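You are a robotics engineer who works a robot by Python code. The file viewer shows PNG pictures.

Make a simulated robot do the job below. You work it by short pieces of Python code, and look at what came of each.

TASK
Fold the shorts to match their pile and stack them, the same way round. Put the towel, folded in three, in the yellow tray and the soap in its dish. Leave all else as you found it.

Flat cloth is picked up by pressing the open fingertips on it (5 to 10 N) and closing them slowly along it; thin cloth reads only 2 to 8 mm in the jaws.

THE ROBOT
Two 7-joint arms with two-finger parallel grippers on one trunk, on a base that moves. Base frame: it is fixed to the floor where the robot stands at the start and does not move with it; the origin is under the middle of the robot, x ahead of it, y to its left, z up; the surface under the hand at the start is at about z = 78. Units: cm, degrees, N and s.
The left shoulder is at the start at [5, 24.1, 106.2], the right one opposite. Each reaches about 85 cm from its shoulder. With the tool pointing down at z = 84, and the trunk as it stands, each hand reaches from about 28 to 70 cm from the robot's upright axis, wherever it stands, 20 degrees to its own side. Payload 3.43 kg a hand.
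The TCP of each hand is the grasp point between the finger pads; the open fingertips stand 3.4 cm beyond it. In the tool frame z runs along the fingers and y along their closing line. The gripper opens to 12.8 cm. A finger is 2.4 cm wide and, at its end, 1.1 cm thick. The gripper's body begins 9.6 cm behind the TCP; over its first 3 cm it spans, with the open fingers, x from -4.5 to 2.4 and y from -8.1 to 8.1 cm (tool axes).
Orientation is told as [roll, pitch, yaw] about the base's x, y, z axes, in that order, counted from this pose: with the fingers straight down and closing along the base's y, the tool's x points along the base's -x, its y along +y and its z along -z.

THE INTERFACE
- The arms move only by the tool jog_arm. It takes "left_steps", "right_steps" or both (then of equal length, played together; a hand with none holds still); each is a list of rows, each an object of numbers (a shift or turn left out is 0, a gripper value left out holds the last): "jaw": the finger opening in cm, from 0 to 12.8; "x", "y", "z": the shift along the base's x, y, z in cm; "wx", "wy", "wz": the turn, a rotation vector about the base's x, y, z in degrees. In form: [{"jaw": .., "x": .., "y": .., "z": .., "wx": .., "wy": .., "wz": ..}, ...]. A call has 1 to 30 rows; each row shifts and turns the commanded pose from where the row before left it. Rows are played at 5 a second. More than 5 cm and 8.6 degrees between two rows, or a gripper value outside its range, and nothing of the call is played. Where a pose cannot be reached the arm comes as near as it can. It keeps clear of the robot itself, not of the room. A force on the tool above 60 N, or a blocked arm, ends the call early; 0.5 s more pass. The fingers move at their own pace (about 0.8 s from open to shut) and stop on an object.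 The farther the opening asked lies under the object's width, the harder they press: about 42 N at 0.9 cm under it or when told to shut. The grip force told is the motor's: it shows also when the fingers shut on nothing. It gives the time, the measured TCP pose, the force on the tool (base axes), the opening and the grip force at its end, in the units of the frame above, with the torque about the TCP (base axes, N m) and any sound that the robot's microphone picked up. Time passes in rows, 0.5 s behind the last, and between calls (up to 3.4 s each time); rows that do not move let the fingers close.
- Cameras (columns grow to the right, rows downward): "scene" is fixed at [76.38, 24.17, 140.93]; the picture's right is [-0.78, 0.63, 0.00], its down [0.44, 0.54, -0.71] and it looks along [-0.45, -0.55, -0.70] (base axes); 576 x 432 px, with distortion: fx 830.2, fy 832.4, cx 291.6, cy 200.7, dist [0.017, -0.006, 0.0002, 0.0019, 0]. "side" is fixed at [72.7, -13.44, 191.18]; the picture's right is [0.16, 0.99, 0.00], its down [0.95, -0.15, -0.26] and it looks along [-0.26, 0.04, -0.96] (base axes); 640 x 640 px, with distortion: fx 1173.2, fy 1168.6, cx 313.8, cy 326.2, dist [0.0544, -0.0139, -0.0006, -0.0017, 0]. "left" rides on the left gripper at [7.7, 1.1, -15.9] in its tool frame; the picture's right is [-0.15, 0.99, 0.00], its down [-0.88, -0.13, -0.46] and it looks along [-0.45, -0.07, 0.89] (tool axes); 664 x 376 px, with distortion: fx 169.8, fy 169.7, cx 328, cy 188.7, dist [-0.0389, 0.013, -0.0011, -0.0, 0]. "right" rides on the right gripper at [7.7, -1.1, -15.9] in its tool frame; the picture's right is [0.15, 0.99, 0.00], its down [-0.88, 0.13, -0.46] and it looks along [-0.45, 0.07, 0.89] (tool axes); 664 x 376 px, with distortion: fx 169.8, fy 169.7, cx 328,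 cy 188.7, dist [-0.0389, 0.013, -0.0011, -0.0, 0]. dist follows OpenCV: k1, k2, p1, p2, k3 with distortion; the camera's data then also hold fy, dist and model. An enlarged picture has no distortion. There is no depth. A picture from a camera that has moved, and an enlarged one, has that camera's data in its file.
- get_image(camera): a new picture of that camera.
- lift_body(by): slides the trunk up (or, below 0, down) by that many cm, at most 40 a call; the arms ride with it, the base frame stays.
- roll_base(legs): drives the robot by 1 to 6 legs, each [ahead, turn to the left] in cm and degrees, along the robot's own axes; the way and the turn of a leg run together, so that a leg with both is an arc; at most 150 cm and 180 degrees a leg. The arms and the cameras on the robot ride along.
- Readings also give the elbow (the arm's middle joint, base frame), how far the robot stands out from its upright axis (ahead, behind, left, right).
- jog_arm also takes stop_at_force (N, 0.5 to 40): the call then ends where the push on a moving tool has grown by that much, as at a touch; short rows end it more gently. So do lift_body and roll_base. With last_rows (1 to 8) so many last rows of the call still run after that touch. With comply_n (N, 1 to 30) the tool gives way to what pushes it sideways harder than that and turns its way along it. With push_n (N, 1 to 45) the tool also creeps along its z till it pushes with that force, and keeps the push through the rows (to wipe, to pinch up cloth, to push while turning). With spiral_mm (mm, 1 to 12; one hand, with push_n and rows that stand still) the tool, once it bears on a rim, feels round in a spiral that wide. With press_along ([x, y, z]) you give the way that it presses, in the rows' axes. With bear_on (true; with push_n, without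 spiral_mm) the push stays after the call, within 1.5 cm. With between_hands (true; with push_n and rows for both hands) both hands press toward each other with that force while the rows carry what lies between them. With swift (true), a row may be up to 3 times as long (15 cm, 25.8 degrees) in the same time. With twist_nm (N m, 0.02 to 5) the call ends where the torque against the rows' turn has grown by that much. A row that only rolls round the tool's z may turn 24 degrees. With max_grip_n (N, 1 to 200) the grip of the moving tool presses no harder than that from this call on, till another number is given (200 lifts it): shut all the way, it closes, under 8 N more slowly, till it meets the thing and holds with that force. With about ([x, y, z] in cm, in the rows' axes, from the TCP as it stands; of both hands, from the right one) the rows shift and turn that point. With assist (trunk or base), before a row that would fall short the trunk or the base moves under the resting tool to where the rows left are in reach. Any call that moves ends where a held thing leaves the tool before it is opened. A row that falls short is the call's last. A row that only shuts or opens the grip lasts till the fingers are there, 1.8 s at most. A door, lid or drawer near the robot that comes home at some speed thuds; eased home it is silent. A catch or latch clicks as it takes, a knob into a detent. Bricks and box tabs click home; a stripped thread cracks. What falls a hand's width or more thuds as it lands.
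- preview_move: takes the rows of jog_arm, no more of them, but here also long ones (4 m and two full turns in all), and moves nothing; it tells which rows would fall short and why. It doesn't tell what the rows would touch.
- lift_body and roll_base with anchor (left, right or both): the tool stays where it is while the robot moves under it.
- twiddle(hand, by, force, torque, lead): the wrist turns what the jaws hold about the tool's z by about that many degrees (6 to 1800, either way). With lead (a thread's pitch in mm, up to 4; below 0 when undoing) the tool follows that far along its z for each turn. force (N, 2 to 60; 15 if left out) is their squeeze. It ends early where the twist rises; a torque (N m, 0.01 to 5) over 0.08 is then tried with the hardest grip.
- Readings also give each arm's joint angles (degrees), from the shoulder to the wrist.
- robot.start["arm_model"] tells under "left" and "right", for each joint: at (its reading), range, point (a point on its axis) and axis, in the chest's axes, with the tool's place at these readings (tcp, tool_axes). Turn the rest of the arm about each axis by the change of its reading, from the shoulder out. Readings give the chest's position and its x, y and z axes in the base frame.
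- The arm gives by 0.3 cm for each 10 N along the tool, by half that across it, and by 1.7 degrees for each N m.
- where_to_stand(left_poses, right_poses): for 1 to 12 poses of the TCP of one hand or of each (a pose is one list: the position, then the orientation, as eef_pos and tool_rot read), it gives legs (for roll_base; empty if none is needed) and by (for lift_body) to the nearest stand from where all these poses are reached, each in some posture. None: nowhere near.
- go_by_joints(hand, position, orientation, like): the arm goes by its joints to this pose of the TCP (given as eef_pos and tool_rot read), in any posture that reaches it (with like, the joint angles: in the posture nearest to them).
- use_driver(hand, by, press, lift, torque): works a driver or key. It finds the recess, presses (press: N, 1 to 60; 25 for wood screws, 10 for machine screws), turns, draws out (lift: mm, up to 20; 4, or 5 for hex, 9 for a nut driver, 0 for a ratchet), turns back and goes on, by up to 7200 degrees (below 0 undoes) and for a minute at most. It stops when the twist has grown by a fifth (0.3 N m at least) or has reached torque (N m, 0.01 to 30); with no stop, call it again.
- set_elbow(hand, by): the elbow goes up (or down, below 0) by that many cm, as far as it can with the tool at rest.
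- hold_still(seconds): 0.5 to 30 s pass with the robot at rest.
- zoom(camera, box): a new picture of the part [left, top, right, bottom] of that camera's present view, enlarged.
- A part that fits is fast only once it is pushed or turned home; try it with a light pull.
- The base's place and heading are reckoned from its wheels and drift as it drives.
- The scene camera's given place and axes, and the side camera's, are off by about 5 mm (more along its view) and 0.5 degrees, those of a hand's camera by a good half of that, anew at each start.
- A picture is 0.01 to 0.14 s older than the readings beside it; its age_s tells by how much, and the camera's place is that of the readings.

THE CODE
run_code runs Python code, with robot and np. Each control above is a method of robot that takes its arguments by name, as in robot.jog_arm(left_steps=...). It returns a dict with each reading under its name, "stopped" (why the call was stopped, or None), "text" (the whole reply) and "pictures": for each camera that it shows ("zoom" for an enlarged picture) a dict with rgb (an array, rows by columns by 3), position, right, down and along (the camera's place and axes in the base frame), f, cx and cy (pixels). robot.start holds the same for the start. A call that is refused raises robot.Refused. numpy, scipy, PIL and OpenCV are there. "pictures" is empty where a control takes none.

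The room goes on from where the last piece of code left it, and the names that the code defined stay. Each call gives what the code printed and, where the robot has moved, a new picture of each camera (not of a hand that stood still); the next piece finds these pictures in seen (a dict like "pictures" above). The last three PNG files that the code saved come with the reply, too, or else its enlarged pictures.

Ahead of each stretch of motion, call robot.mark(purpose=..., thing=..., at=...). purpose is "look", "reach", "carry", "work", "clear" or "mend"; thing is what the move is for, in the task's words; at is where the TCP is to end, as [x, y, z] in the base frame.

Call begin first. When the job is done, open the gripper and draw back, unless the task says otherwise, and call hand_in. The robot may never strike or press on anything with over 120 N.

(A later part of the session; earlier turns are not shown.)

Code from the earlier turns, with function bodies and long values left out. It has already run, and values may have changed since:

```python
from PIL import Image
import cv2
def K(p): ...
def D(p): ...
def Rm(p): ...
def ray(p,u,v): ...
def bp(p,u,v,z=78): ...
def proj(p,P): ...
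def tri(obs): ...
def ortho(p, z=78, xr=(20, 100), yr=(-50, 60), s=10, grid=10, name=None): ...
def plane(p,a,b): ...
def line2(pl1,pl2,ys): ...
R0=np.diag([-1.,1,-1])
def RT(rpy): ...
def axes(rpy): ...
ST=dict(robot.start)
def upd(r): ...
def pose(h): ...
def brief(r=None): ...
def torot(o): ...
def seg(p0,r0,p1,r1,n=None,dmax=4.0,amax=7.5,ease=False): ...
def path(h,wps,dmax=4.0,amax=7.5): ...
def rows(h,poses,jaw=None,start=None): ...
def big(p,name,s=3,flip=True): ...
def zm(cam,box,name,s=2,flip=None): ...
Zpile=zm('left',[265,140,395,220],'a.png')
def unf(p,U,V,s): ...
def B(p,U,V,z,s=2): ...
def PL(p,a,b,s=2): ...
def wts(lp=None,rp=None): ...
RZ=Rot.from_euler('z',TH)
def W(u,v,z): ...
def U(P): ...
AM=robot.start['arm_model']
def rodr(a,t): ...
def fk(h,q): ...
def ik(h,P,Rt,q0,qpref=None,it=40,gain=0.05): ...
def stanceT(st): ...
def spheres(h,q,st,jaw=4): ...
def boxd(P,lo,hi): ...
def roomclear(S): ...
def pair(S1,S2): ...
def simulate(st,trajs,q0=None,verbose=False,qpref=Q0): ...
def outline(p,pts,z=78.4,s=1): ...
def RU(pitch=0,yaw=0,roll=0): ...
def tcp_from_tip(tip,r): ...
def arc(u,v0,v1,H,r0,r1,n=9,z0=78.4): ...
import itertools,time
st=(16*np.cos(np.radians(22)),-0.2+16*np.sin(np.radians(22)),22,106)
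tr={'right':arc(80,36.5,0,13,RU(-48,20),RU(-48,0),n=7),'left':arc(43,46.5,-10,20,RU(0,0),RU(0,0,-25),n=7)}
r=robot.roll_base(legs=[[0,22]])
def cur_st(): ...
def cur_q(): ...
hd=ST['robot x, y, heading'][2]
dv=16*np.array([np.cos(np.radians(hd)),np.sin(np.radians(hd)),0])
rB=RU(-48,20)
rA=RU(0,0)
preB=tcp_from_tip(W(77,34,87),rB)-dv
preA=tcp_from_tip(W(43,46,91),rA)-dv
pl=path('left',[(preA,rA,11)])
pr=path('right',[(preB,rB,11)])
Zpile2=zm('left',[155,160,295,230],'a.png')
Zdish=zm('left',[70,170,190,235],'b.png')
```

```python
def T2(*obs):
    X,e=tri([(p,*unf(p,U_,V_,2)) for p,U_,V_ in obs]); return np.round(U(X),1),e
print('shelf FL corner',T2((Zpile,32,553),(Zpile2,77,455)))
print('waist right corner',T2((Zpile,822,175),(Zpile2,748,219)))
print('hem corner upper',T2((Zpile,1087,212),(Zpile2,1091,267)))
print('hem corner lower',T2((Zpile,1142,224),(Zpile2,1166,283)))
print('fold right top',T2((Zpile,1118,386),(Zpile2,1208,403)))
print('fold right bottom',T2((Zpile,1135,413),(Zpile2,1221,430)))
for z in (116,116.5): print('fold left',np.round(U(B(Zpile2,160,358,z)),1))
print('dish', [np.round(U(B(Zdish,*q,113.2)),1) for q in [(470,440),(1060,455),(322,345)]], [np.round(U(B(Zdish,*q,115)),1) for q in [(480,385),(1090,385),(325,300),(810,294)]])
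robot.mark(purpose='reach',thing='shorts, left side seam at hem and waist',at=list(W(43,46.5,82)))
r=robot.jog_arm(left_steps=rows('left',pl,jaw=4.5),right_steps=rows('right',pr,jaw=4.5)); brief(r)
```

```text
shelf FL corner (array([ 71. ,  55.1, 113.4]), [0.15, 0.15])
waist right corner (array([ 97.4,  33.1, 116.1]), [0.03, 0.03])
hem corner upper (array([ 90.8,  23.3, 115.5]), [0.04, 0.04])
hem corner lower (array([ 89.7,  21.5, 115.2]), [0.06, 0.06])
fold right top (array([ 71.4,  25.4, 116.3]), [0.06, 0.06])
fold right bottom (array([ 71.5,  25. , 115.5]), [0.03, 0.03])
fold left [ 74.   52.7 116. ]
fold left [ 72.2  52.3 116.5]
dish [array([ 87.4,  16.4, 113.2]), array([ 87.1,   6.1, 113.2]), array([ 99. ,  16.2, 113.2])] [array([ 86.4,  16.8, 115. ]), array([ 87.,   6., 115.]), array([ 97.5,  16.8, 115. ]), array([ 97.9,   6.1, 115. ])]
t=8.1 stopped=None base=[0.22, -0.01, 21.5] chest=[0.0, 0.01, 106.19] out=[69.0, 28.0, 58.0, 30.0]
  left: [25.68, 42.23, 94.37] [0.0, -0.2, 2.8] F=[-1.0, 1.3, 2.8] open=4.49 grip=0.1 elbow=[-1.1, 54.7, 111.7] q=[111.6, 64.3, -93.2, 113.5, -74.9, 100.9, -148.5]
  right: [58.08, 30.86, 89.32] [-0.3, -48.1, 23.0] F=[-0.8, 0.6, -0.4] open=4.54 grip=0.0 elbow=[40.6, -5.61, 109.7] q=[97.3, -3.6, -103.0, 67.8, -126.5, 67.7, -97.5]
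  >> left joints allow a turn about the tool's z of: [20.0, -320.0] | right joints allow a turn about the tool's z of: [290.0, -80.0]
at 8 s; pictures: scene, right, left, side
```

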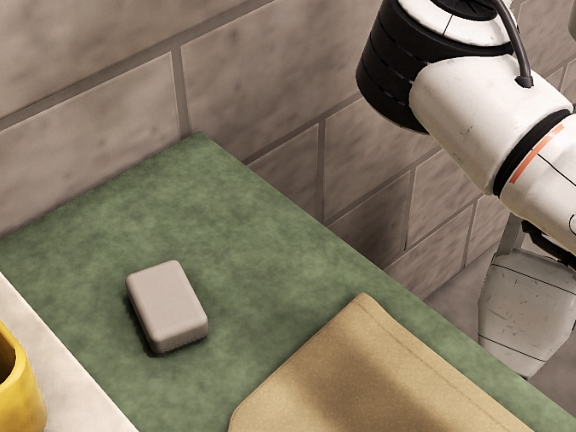

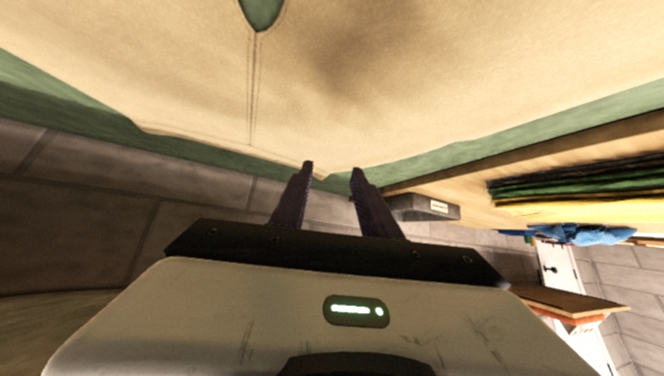

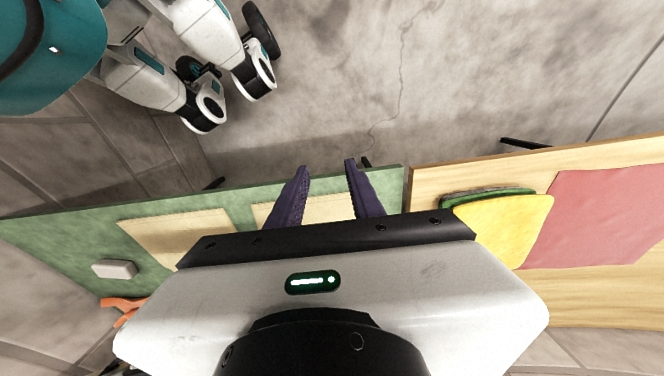

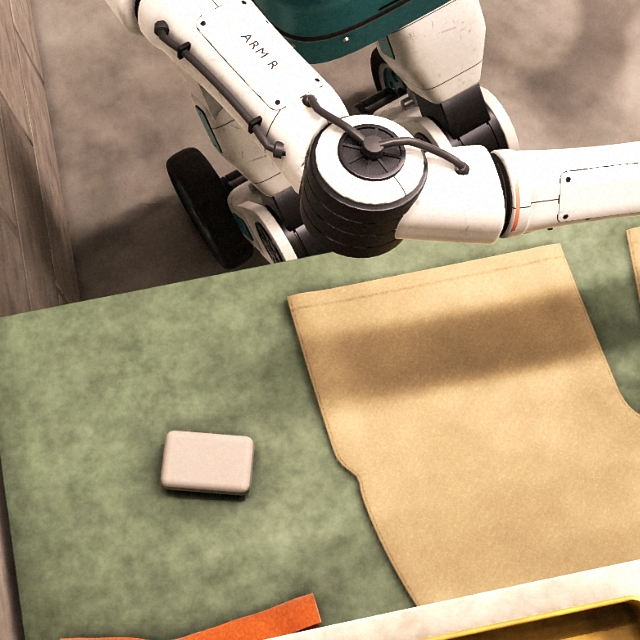

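```python
L3=seen['left']
print('legs',[np.round(U(bp(L3,*q,0)),1) for q in [(222,178),(366,158),(502,141)]])
robot.mark(purpose='reach',thing='shorts, left side seam at hem and waist',at=list(W(43,46.5,82)))
r=robot.roll_base(legs=[[16,0]]); brief(r)
L4=robot.get_image(camera='left')['pictures']['left']; R4=robot.get_image(camera='right')['pictures']['right']
def orthoU(p,z=78.4,ur=(30,100),vr=(-45,60),s=12,grid=5,name=None,marks=()):
    us=np.arange(ur[1],ur[0],-1/s); vs=np.arange(vr[1],vr[0],-1/s)
    X,Y=np.meshgrid(us,vs,indexing='ij')
    uv=proj(p,RZ.apply(np.c_[X.ravel(),Y.ravel(),np.full(X.size,z)])).astype(np.float32)
    im=np.ascontiguousarray(cv2.remap(p['rgb'],uv[:,0].reshape(X.shape),uv[:,1].reshape(X.shape),cv2.INTER_CUBIC))
    ov=im.copy()
    gx=range(int(np.ceil(ur[0]/grid))*grid,int(ur[1])+1,grid); gy=range(int(np.ceil(vr[0]/grid))*grid,int(vr[1])+1,grid)
    for x in gx: r_=int(round((ur[1]-x)*s)); cv2.line(ov,(0,r_),(im.shape[1],r_),(0,255,255),1)
    for y in gy: c=int(round((vr[1]-y)*s)); cv2.line(ov,(c,0),(c,im.shape[0]),(0,255,255),1)
    im=cv2.addWeighted(ov,0.35,im,0.65,0)
    for x in gx: cv2.putText(im,f'u{x}',(2,int(round((ur[1]-x)*s))-2),0,0.45,(255,0,0),1)
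    for y in gy: cv2.putText(im,f'{y}',(int(round((vr[1]-y)*s))+2,14),0,0.45,(255,0,0),1)
    for m in marks: cv2.circle(im,(int(round((vr[1]-m[1])*s)),int(round((ur[1]-m[0])*s))),4,(255,0,255),1)
    if name: Image.fromarray(im).save(name)
    return im
orthoU(L4,ur=(28,70),vr=(-20,62),s=16,name='a.png'); orthoU(R4,ur=(60,105),vr=(-5,62),s=18,name='b.png');
```

```text
legs [array([ 56.7, -40.5,   0. ]), array([57.1, 62.2,  0. ]), array([ 58.3, 151.2,   0. ])]
t=9.8 stopped=None base=[15.34, 5.89, 21.6] chest=[15.0, 5.99, 106.19] out=[69.0, 28.0, 58.0, 30.0]
  left: [40.6, 48.27, 94.36] [0.0, -0.2, 2.9] F=[-2.6, 0.5, 1.6] open=4.49 grip=0.0 elbow=[13.8, 60.6, 111.7] q=[111.6, 64.3, -93.2, 113.5, -74.9, 100.9, -148.5]
  right: [73.06, 36.95, 89.27] [-0.3, -48.1, 23.1] F=[-0.5, 1.0, 0.6] open=4.54 grip=0.1 elbow=[55.6, 0.5, 109.6] q=[97.3, -3.6, -103.0, 67.7, -126.5, 67.7, -97.5]
at 10 s; pictures: scene, right, left, side, a.png, b.png
```

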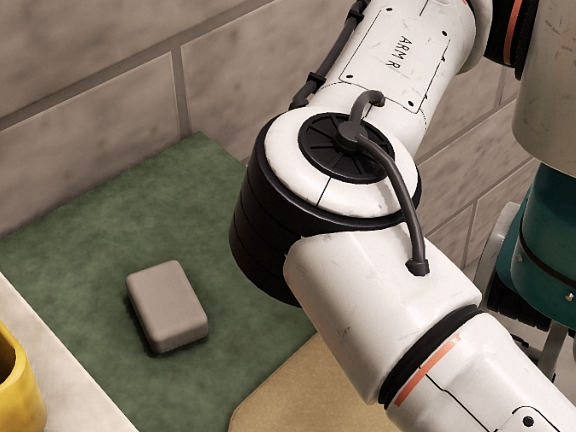

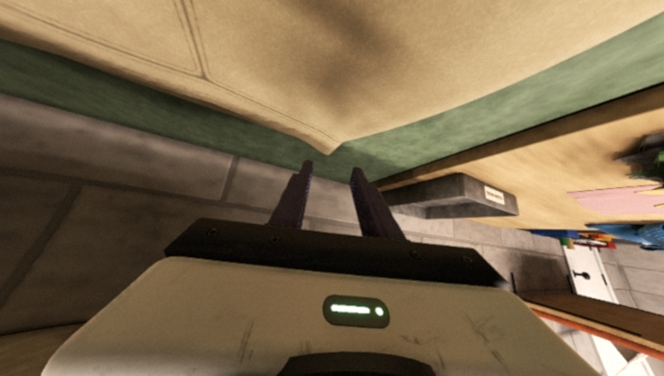

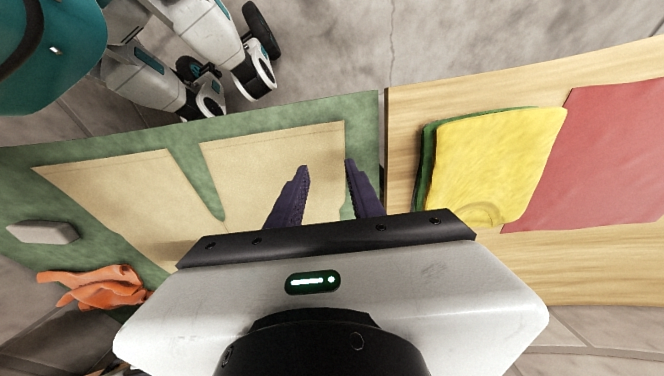

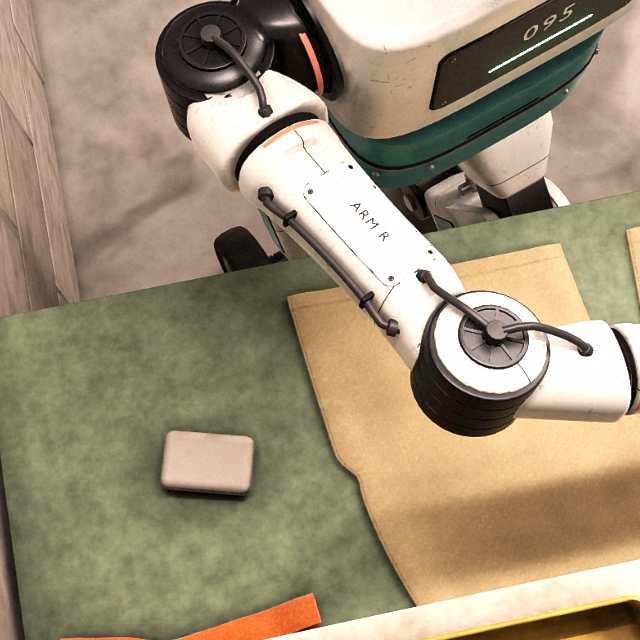

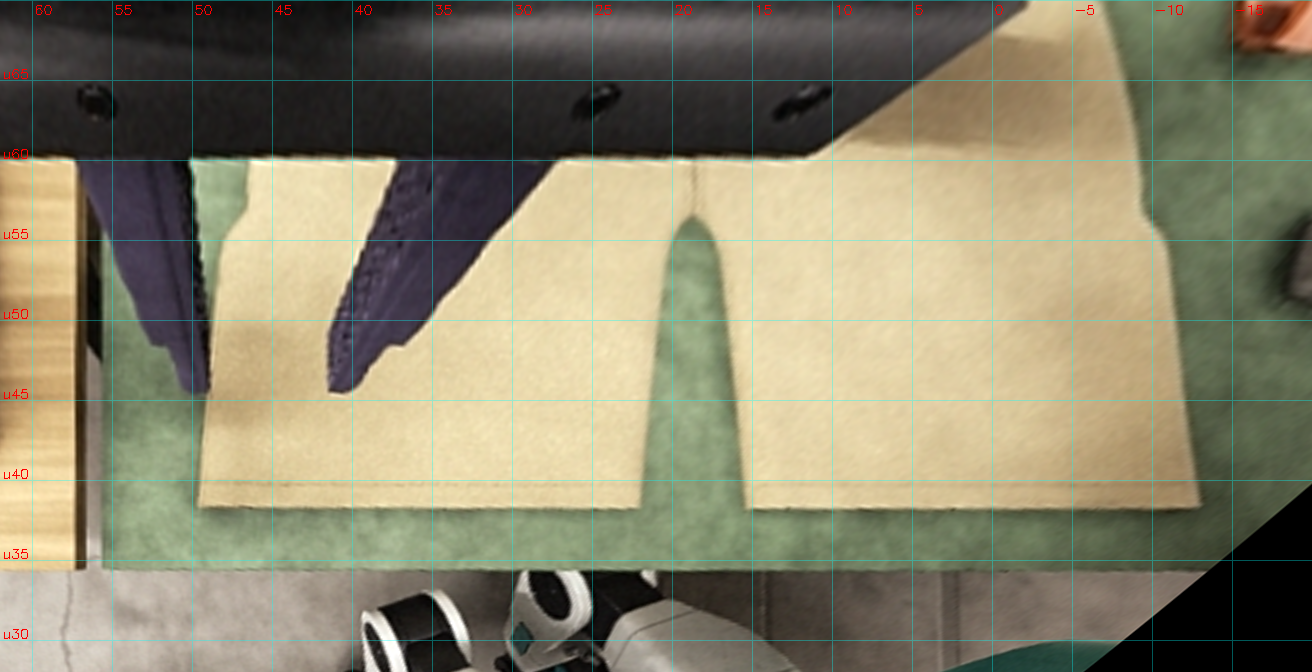

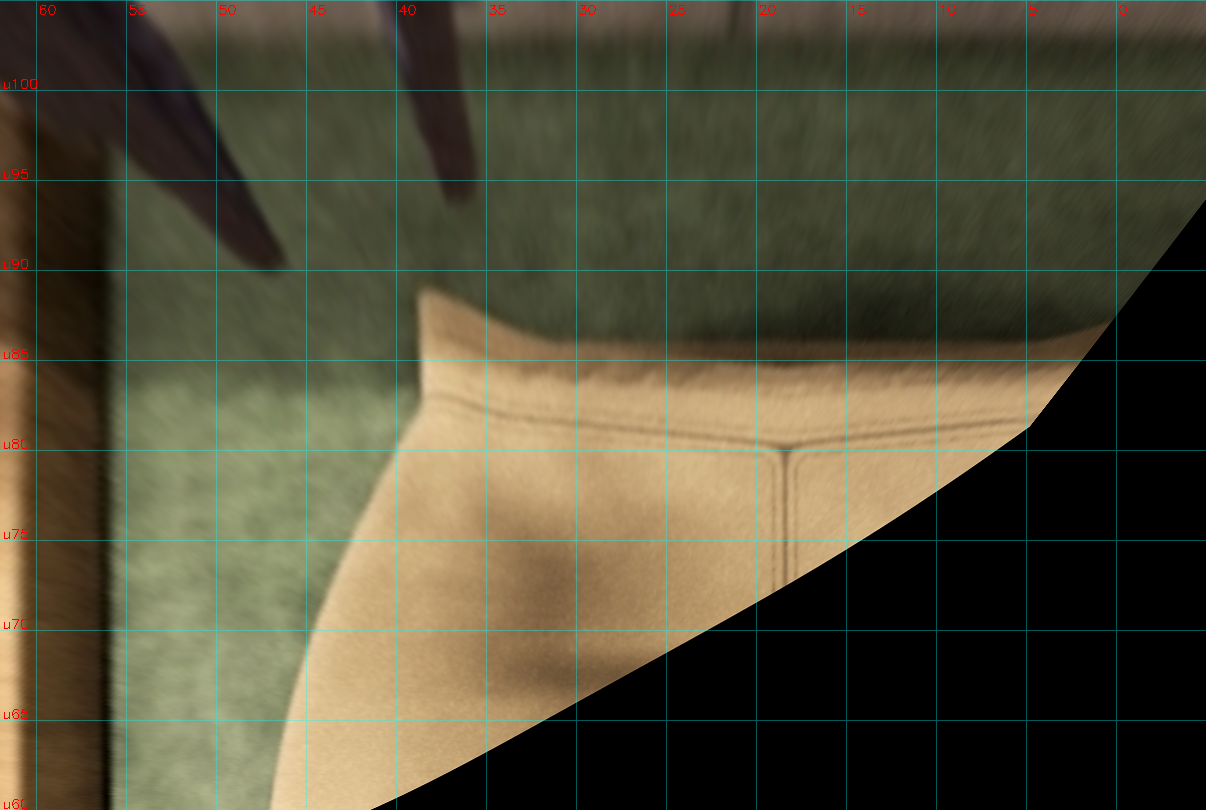

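```python
def both(pl,pr,jl=None,jr=None,**kw):
    a={}
    if pl: a['left_steps']=rows('left',pl,jl)
    if pr: a['right_steps']=rows('right',pr,jr)
    return robot.jog_arm(**a,**kw)
def pv(pl,pr):
    a={}
    if pl: a['left_steps']=rows('left',pl)
    if pr: a['right_steps']=rows('right',pr)
    return robot.preview_move(**a)['text']
def tipU(h):
    p,r=pose(h); return np.round(U(p+3.4*(r.as_matrix()@R0)[:,2]),2)
pl=path('left',[(tcp_from_tip(W(42.3,45.8,79.6),rA),rA,5)]); pr=path('right',[(tcp_from_tip(W(80.0,37.1,80.6),rB),rB,5)])
print(pv(pl,pr))
r=both(pl,pr); brief(r)
r=robot.jog_arm(left_steps=[{}]*8,right_steps=[{}]*8,push_n=7,press_along=[0,0,-1]); brief(r)
print(tipU('left'),tipU('right'))
zm('left',[260,110,420,220],'a.png'); zm('right',[250,110,410,220],'b.png');
```

```text
every row is in reach
t=11.7 stopped=None base=[15.39, 5.91, 21.6] chest=[15.04, 6.01, 106.19] out=[72.0, 28.0, 58.0, 30.0]
  left: [40.02, 47.83, 83.02] [-0.1, -0.2, 2.9] F=[-1.2, 0.5, 2.1] open=4.49 grip=0.1 elbow=[13.0, 61.2, 107.8] q=[98.1, 67.5, -98.6, 119.7, -87.9, 87.3, -146.9]
  right: [75.69, 40.03, 82.88] [-0.3, -48.1, 23.2] F=[-1.1, -0.1, 0.2] open=4.54 grip=0.1 elbow=[53.2, 4.5, 104.9] q=[88.6, -12.5, -106.3, 48.0, -128.5, 58.3, -102.1]
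  >> left joints allow a turn about the tool's z of: [20.0, -320.0] | right joints allow a turn about the tool's z of: [290.0, -70.0]
t=13.8 stopped=None base=[15.39, 5.91, 21.6] chest=[15.01, 5.98, 106.19] out=[72.0, 28.0, 58.0, 30.0]
  left: [40.0, 47.77, 82.28] [0.0, -0.2, 2.9] F=[-0.3, 0.5, 3.2] open=4.49 grip=0.2 elbow=[13.1, 61.2, 107.6] q=[97.2, 67.4, -99.0, 119.8, -88.9, 86.4, -146.8]
  right: [75.66, 40.06, 81.48] [-0.3, -48.4, 23.2] F=[-2.5, -1.3, 4.1] open=4.54 grip=0.0 elbow=[52.9, 4.7, 104.1] q=[87.1, -13.1, -107.3, 46.9, -129.6, 57.1, -101.1]
  >> left_mean force: [-1.08, 0.12, 3.14] | right_mean force: [-2.06, -0.2, 1.43] | left joints allow a turn about the tool's z of: [20.0, -320.0] | right joints allow a turn about the tool's z of: [290.0, -70.0]
[42.3  45.76 78.88] [79.92 37.19 79.22]
at 14 s; pictures: scene, right, left, side, a.png, b.png
```

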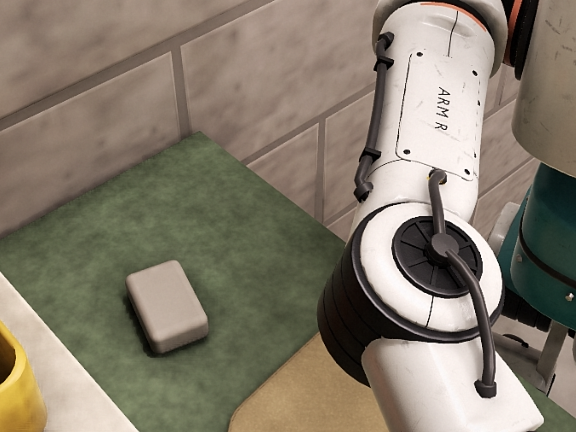

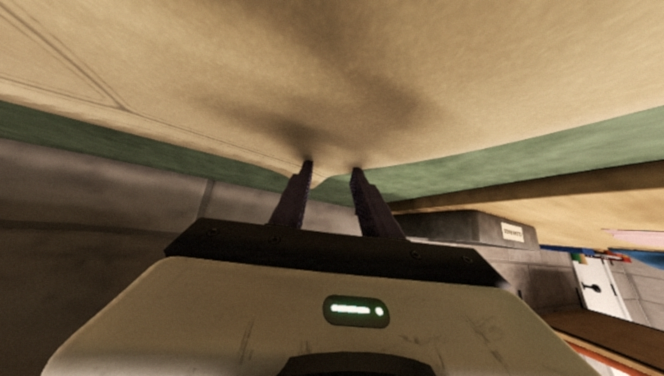

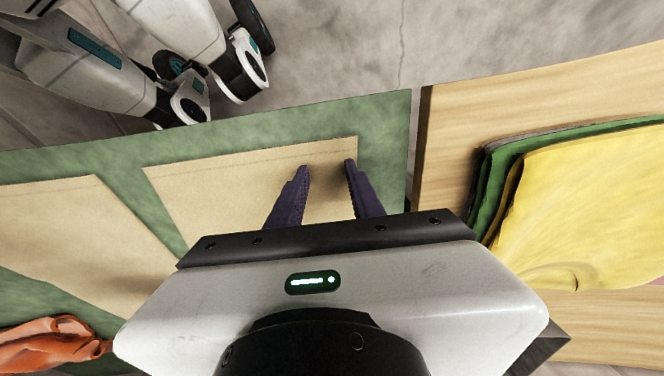

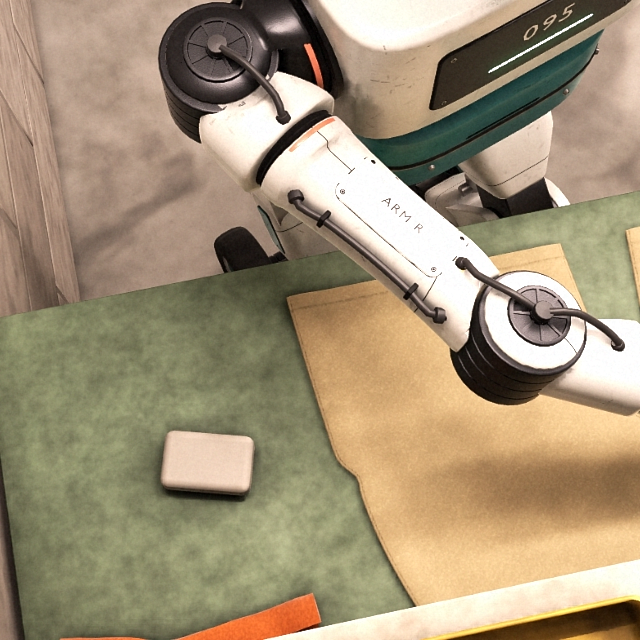

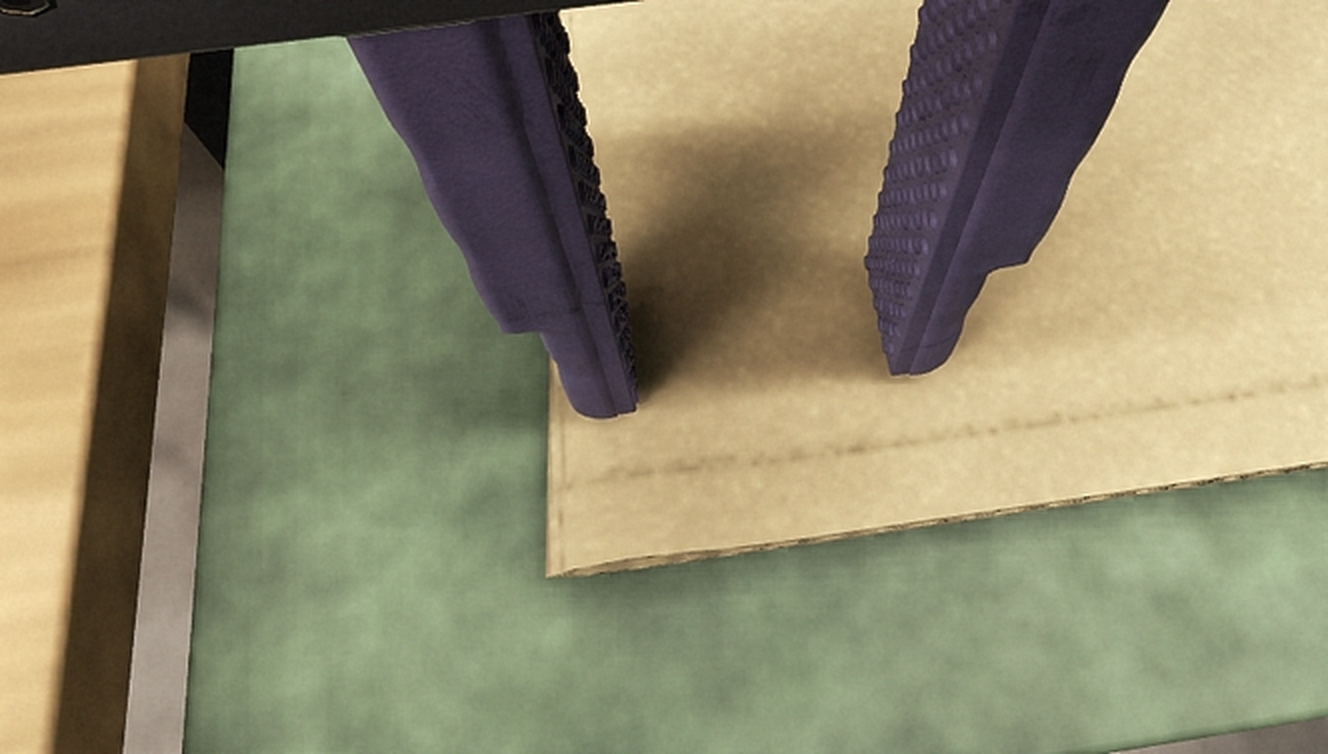

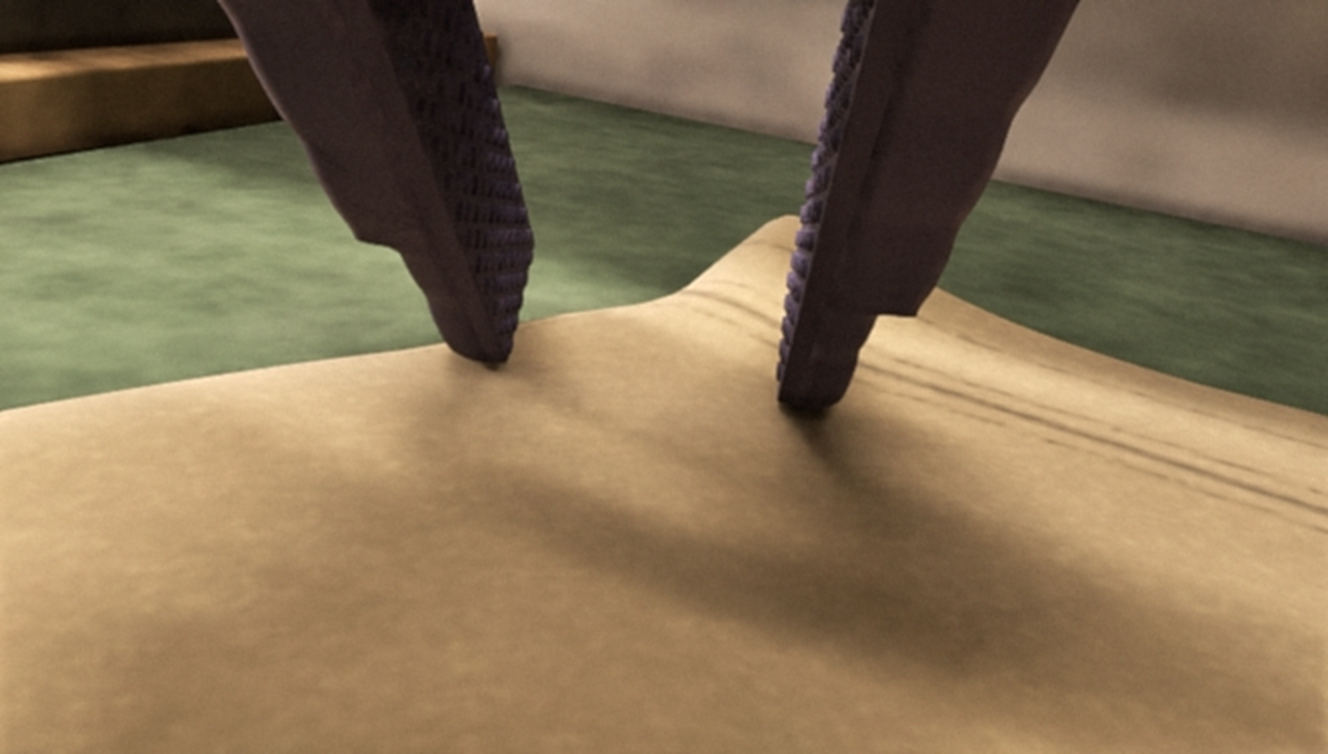

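```python
r=robot.jog_arm(left_steps=[{}]*8,right_steps=[{}]*8,push_n=8.5,press_along=[0,0,-1]); brief(r)
print(tipU('left'),tipU('right'))
```

```text
t=15.6 stopped=None base=[15.39, 5.91, 21.6] chest=[14.96, 5.95, 106.19] out=[72.0, 28.0, 58.0, 30.0]
  left: [39.96, 47.8, 81.68] [0.0, -0.4, 2.9] F=[-0.1, 1.1, 7.7] open=4.49 grip=0.1 elbow=[13.0, 61.2, 107.4] q=[96.3, 67.5, -99.3, 119.8, -89.8, 85.5, -146.8]
  right: [75.67, 40.06, 81.46] [0.0, -48.4, 22.9] F=[-2.9, -1.8, 8.3] open=4.54 grip=0.1 elbow=[52.9, 4.7, 104.0] q=[87.0, -13.1, -107.3, 46.7, -129.7, 56.9, -101.1]
  >> left_mean force: [-0.02, 0.66, 4.14] | right_mean force: [-3.18, -2.02, 7.83] | left joints allow a turn about the tool's z of: [20.0, -310.0] | right joints allow a turn about the tool's z of: [290.0, -70.0]
[42.27 45.79 78.28] [79.92 37.19 79.2 ]
at 16 s; pictures: scene, left, side
```

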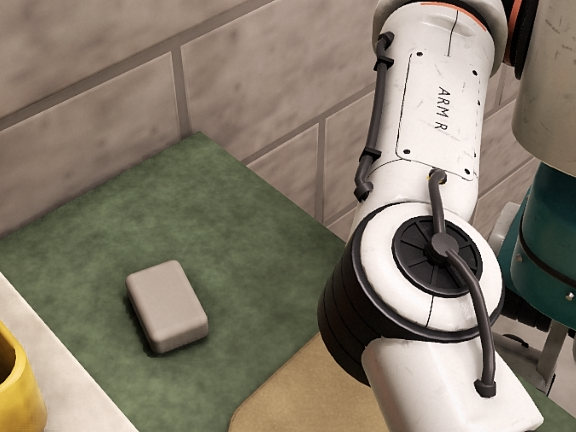

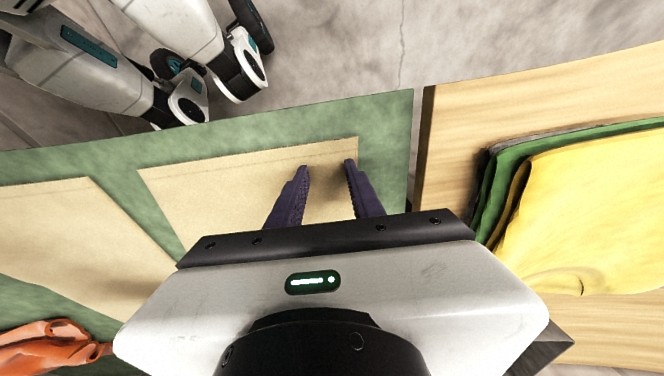

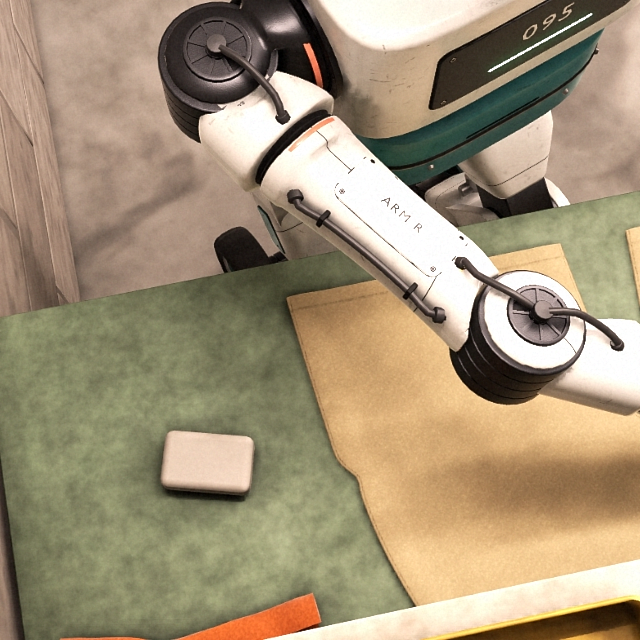

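```python
def closerows(o,step=0.5,pre=0,post=3):
    js=list(np.arange(o-step,0.01,-step))+[0]*post
    return [{}]*pre+[{'jaw':float(max(j,0))} for j in js]
cr=closerows(4.5,pre=1)
r=robot.jog_arm(left_steps=cr,right_steps=cr,push_n=8.5,press_along=[0,0,-1]); brief(r)
print(tipU('left'),tipU('right'))
zm('left',[260,110,420,220],'a.png'); zm('right',[250,110,410,220],'b.png');
```

```text
t=19.6 stopped=stopped in row 9 (right hand): the held thing left the tool; the commanded pose is now the measured one base=[15.39, 5.91, 21.6] chest=[15.01, 5.98, 106.17] out=[72.0, 28.0, 58.0, 30.0]
  left: [40.2, 47.73, 81.71] [-0.1, -0.7, 2.6] F=[-0.5, -0.2, 2.2] open=0.69 grip=10.7 elbow=[13.1, 61.2, 107.3] q=[96.2, 67.3, -98.9, 119.7, -89.7, 85.4, -147.0]
  right: [75.56, 40.25, 81.49] [0.4, -48.7, 22.9] F=[-3.3, 1.8, 1.7] open=0.57 grip=1.2 elbow=[52.9, 4.7, 104.1] q=[87.1, -13.0, -107.5, 47.3, -130.1, 56.7, -100.4]
  >> left_mean force: [0.18, -0.1, 8.07] | right_mean force: [-2.96, -0.32, 8.42] | left joints allow a turn about the tool's z of: [20.0, -310.0] | right joints allow a turn about the tool's z of: [290.0, -70.0] | stopped in row 9 (right hand): the held thing left the tool; the commanded pose is now the measured one
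[42.53 45.7  78.31] [79.83 37.41 79.25]
at 20 s; pictures: scene, right, left, side, a.png, b.png
```

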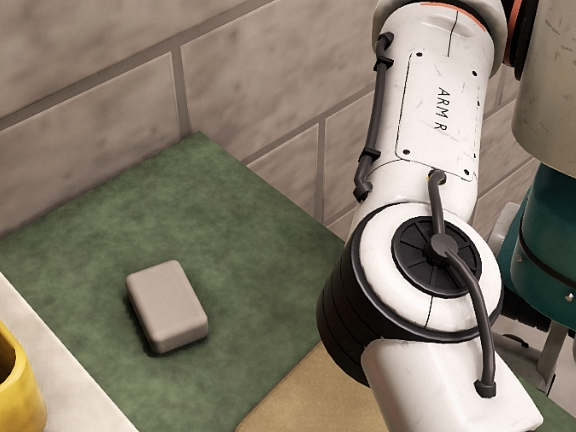

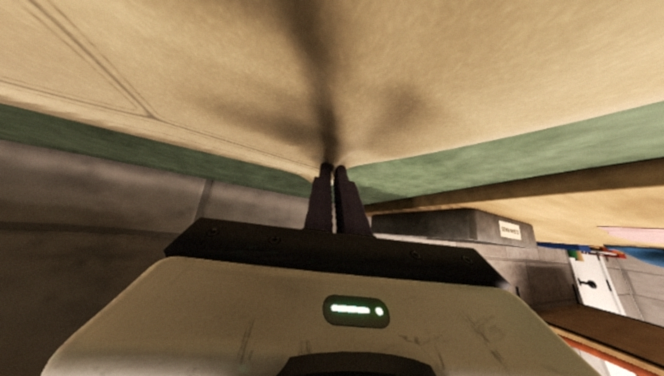

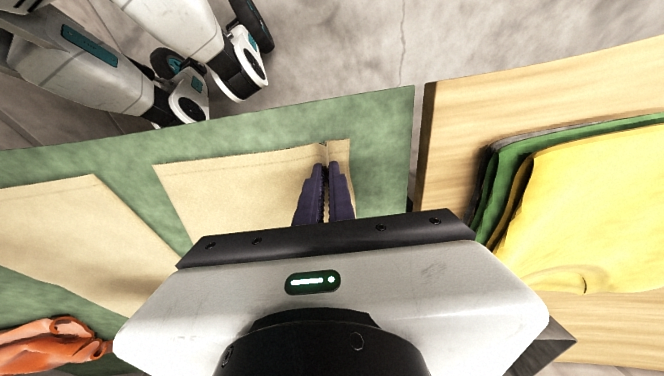

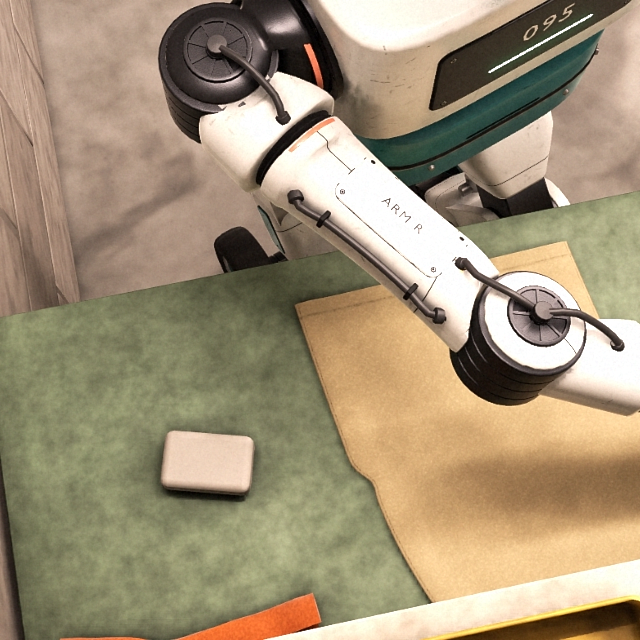

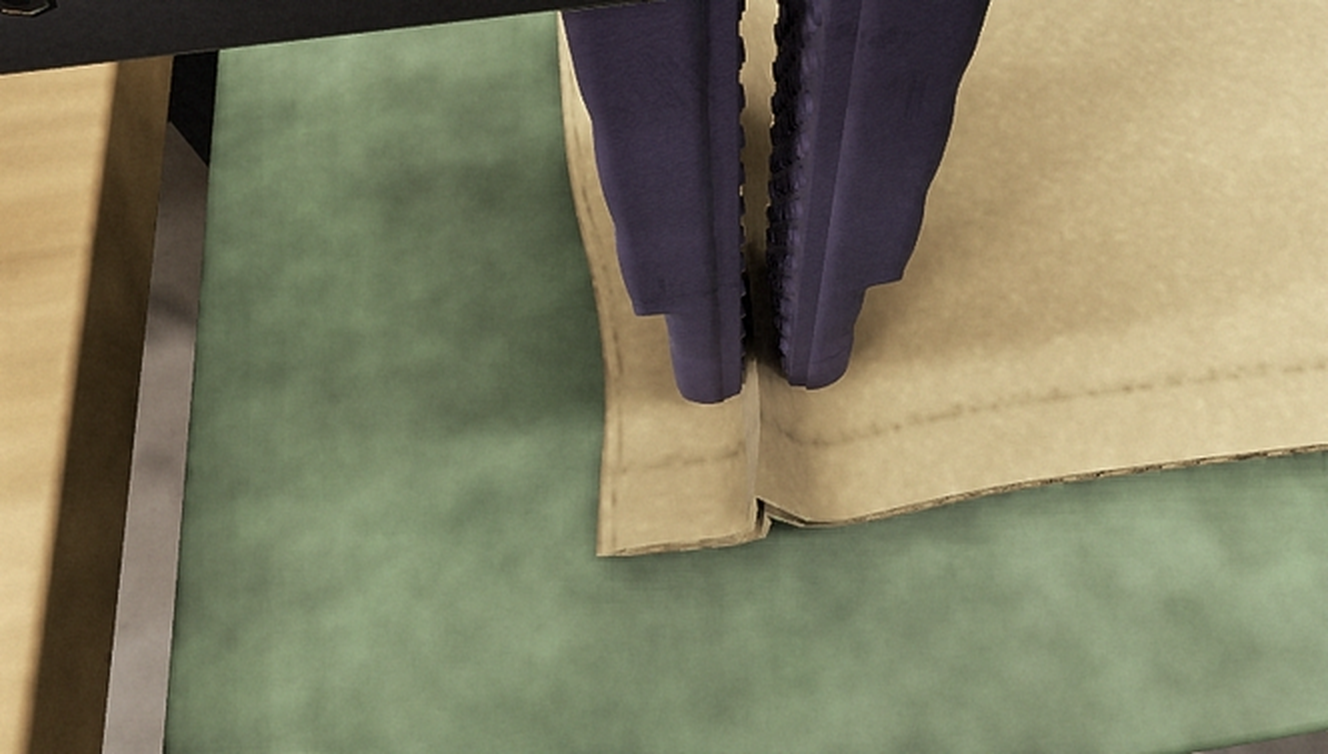

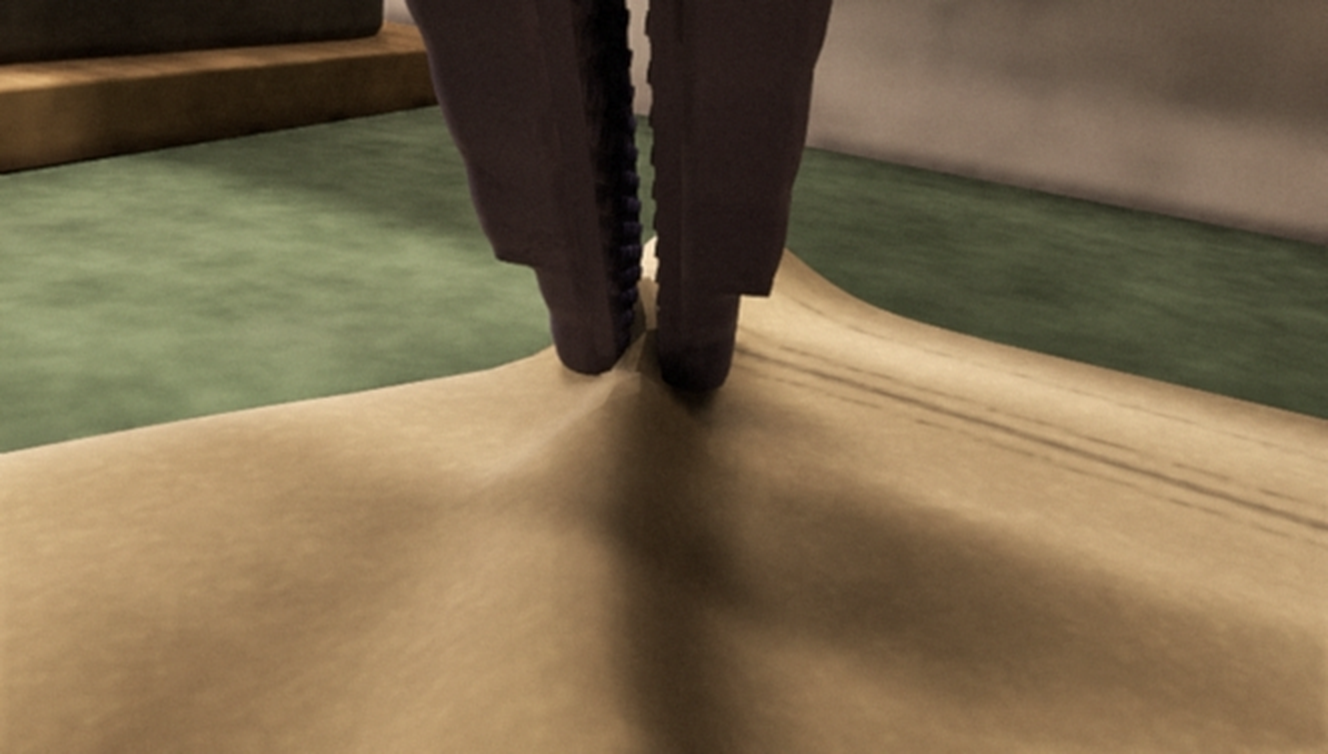

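```python
r=robot.jog_arm(left_steps=[{'jaw':0},{}],right_steps=[{'jaw':0},{}]); brief(r)
print(tipU('left'),tipU('right'))
zm('left',[280,120,380,200],'a.png'); zm('right',[280,130,380,200],'b.png');
L5=robot.get_image(camera='left')['pictures']['left']; sd=robot.get_image(camera='side')['pictures']['side']
print('side',outline(sd,[(295,303),(565,241),(370,480),(430,601)]))
orthoU(L5,ur=(28,70),vr=(-20,62),s=16,name='c.png');
```

```text
t=24.9 stopped=None base=[15.39, 5.91, 21.6] chest=[15.0, 5.97, 106.19] out=[72.0, 28.0, 58.0, 30.0]
  left: [40.2, 47.73, 81.71] [-0.1, -0.6, 2.6] F=[-0.1, -0.3, 3.2] open=0.69 grip=10.1 elbow=[13.2, 61.2, 107.4] q=[96.1, 67.3, -98.9, 119.7, -89.8, 85.4, -147.0]
  right: [75.54, 40.2, 81.47] [0.5, -48.8, 22.8] F=[-2.7, 2.5, 2.6] open=0.32 grip=41.8 elbow=[53.0, 4.6, 104.1] q=[87.1, -12.8, -107.6, 47.6, -130.3, 56.7, -100.0]
  >> left_mean force: [-0.15, -0.34, 3.04] | right_mean force: [-2.71, 2.46, 2.59] | left joints allow a turn about the tool's z of: [20.0, -310.0] | right joints allow a turn about the tool's z of: [290.0, -70.0]
[42.52 45.7  78.31] [79.81 37.36 79.23]
side [[39.1, -12.1], [38.3, 16.1], [58.0, -8.6], [70.2, -5.5]]
at 25 s; pictures: scene, side, a.png, b.png, c.png
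```

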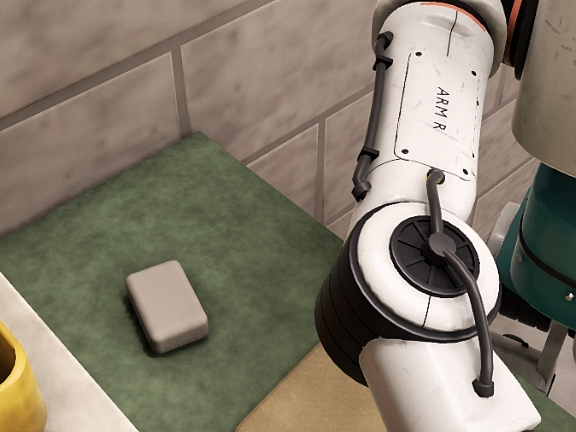

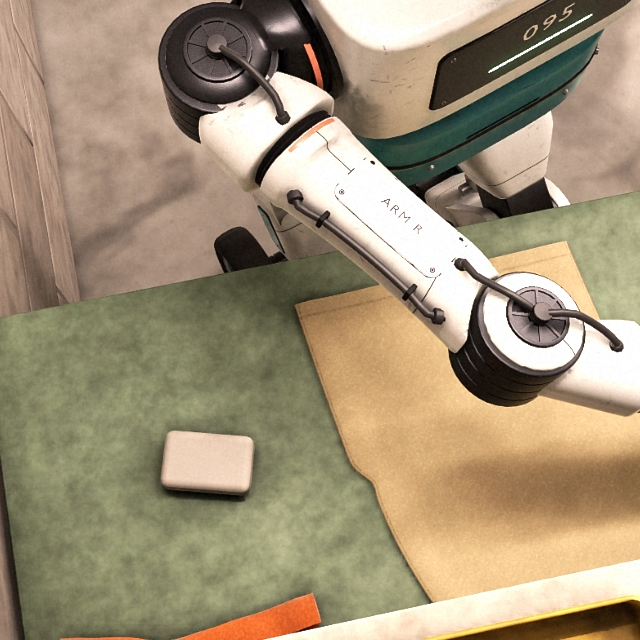

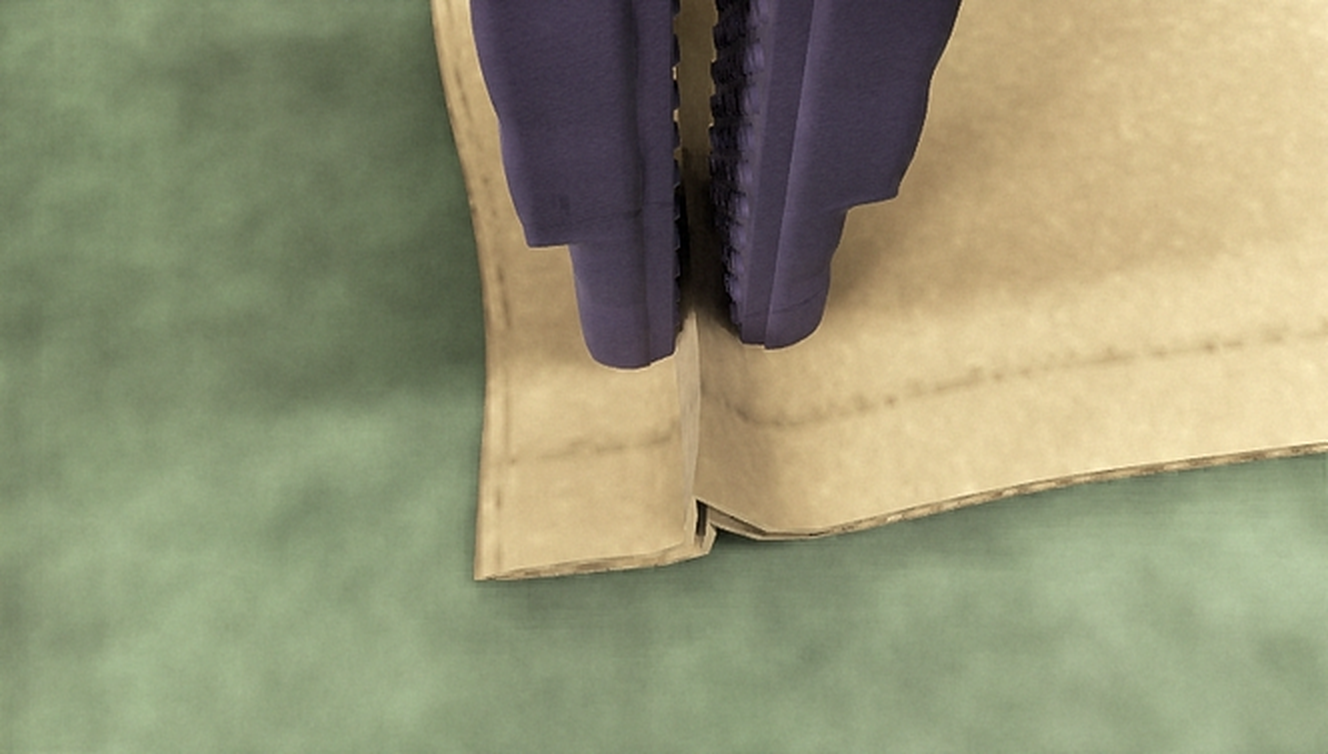

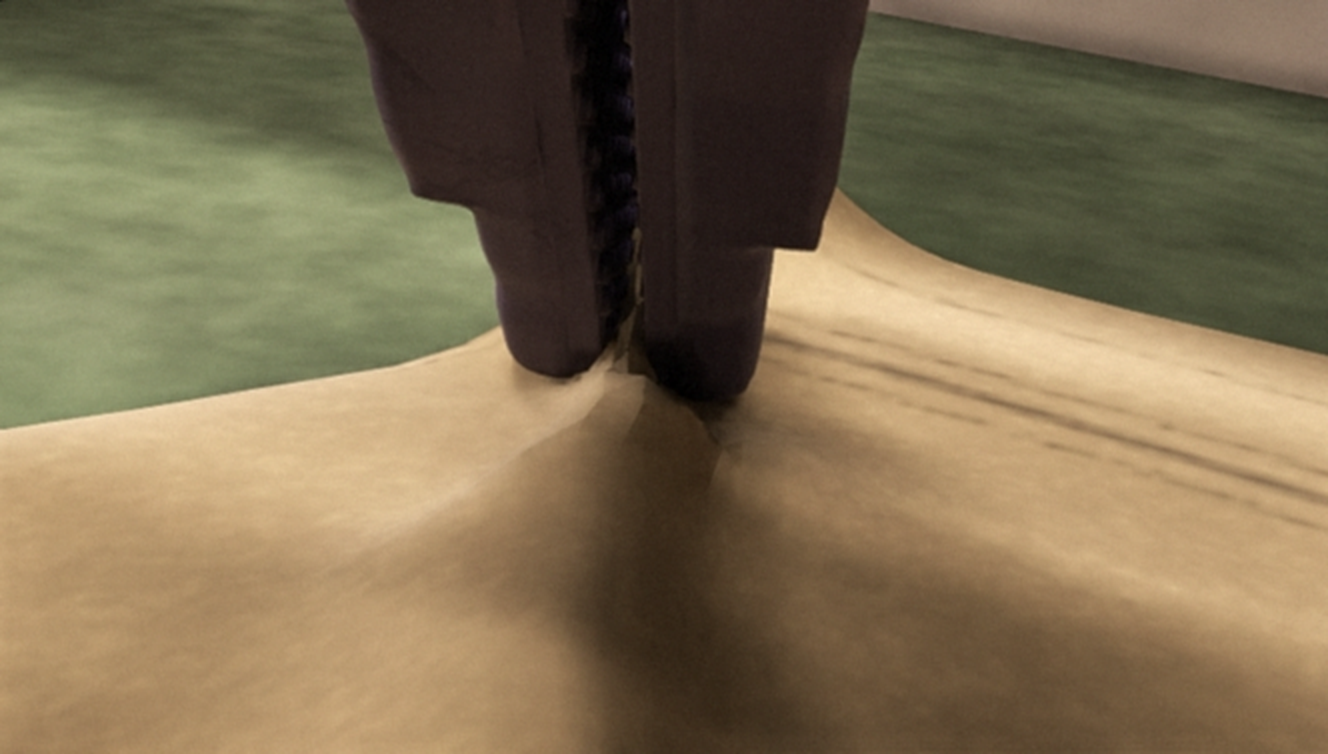

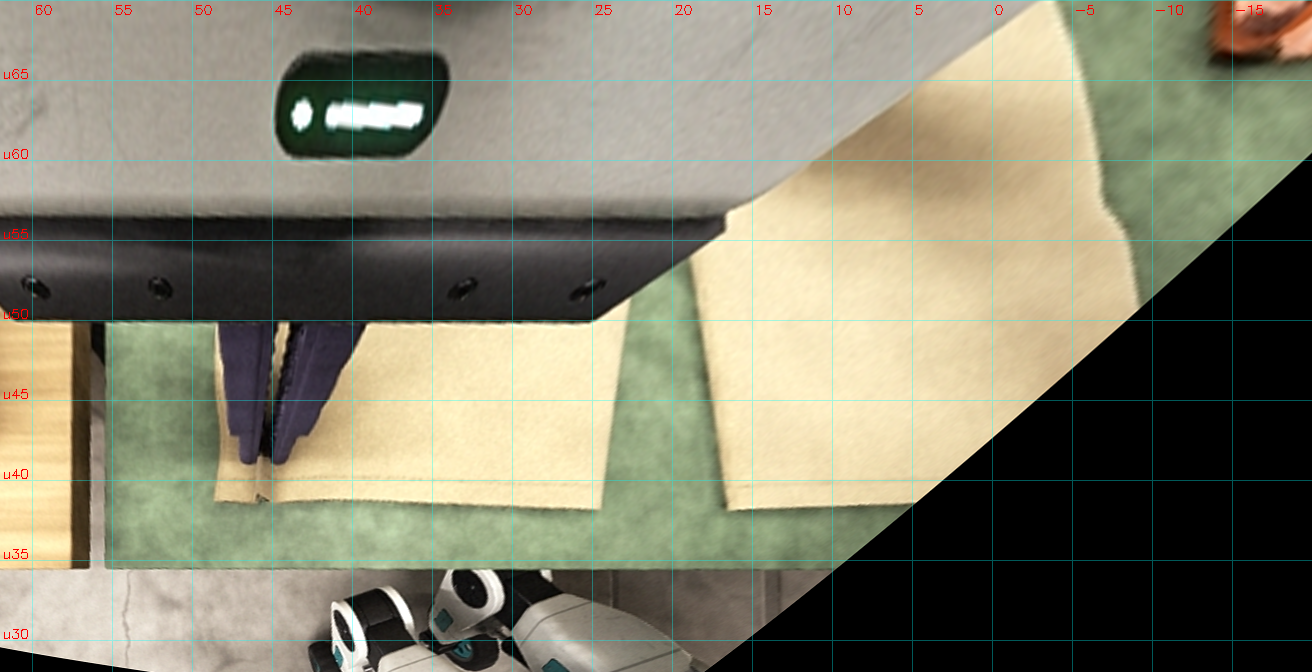

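```python
r=robot.jog_arm(left_steps=[{'jaw':0}]); brief(r)
```

```text
t=25.2 stopped=None base=[15.39, 5.91, 21.6] chest=[15.0, 5.97, 106.19] out=[72.0, 28.0, 58.0, 30.0]
  left: [40.2, 47.73, 81.71] [-0.1, -0.6, 2.6] F=[-0.1, -0.4, 3.1] open=0.69 grip=10.2 elbow=[13.2, 61.2, 107.4] q=[96.1, 67.3, -98.9, 119.7, -89.8, 85.4, -147.0]
  right: [75.54, 40.2, 81.47] [0.5, -48.8, 22.8] F=[-2.7, 2.4, 2.7] open=0.32 grip=41.6 elbow=[53.0, 4.6, 104.1] q=[87.1, -12.8, -107.6, 47.6, -130.3, 56.7, -100.0]
  >> left_mean force: [-0.16, -0.33, 3.1] | right_mean force: [-2.7, 2.48, 2.67] | left joints allow a turn about the tool's z of: [20.0, -310.0]
at 25 s; pictures: scene, side
```

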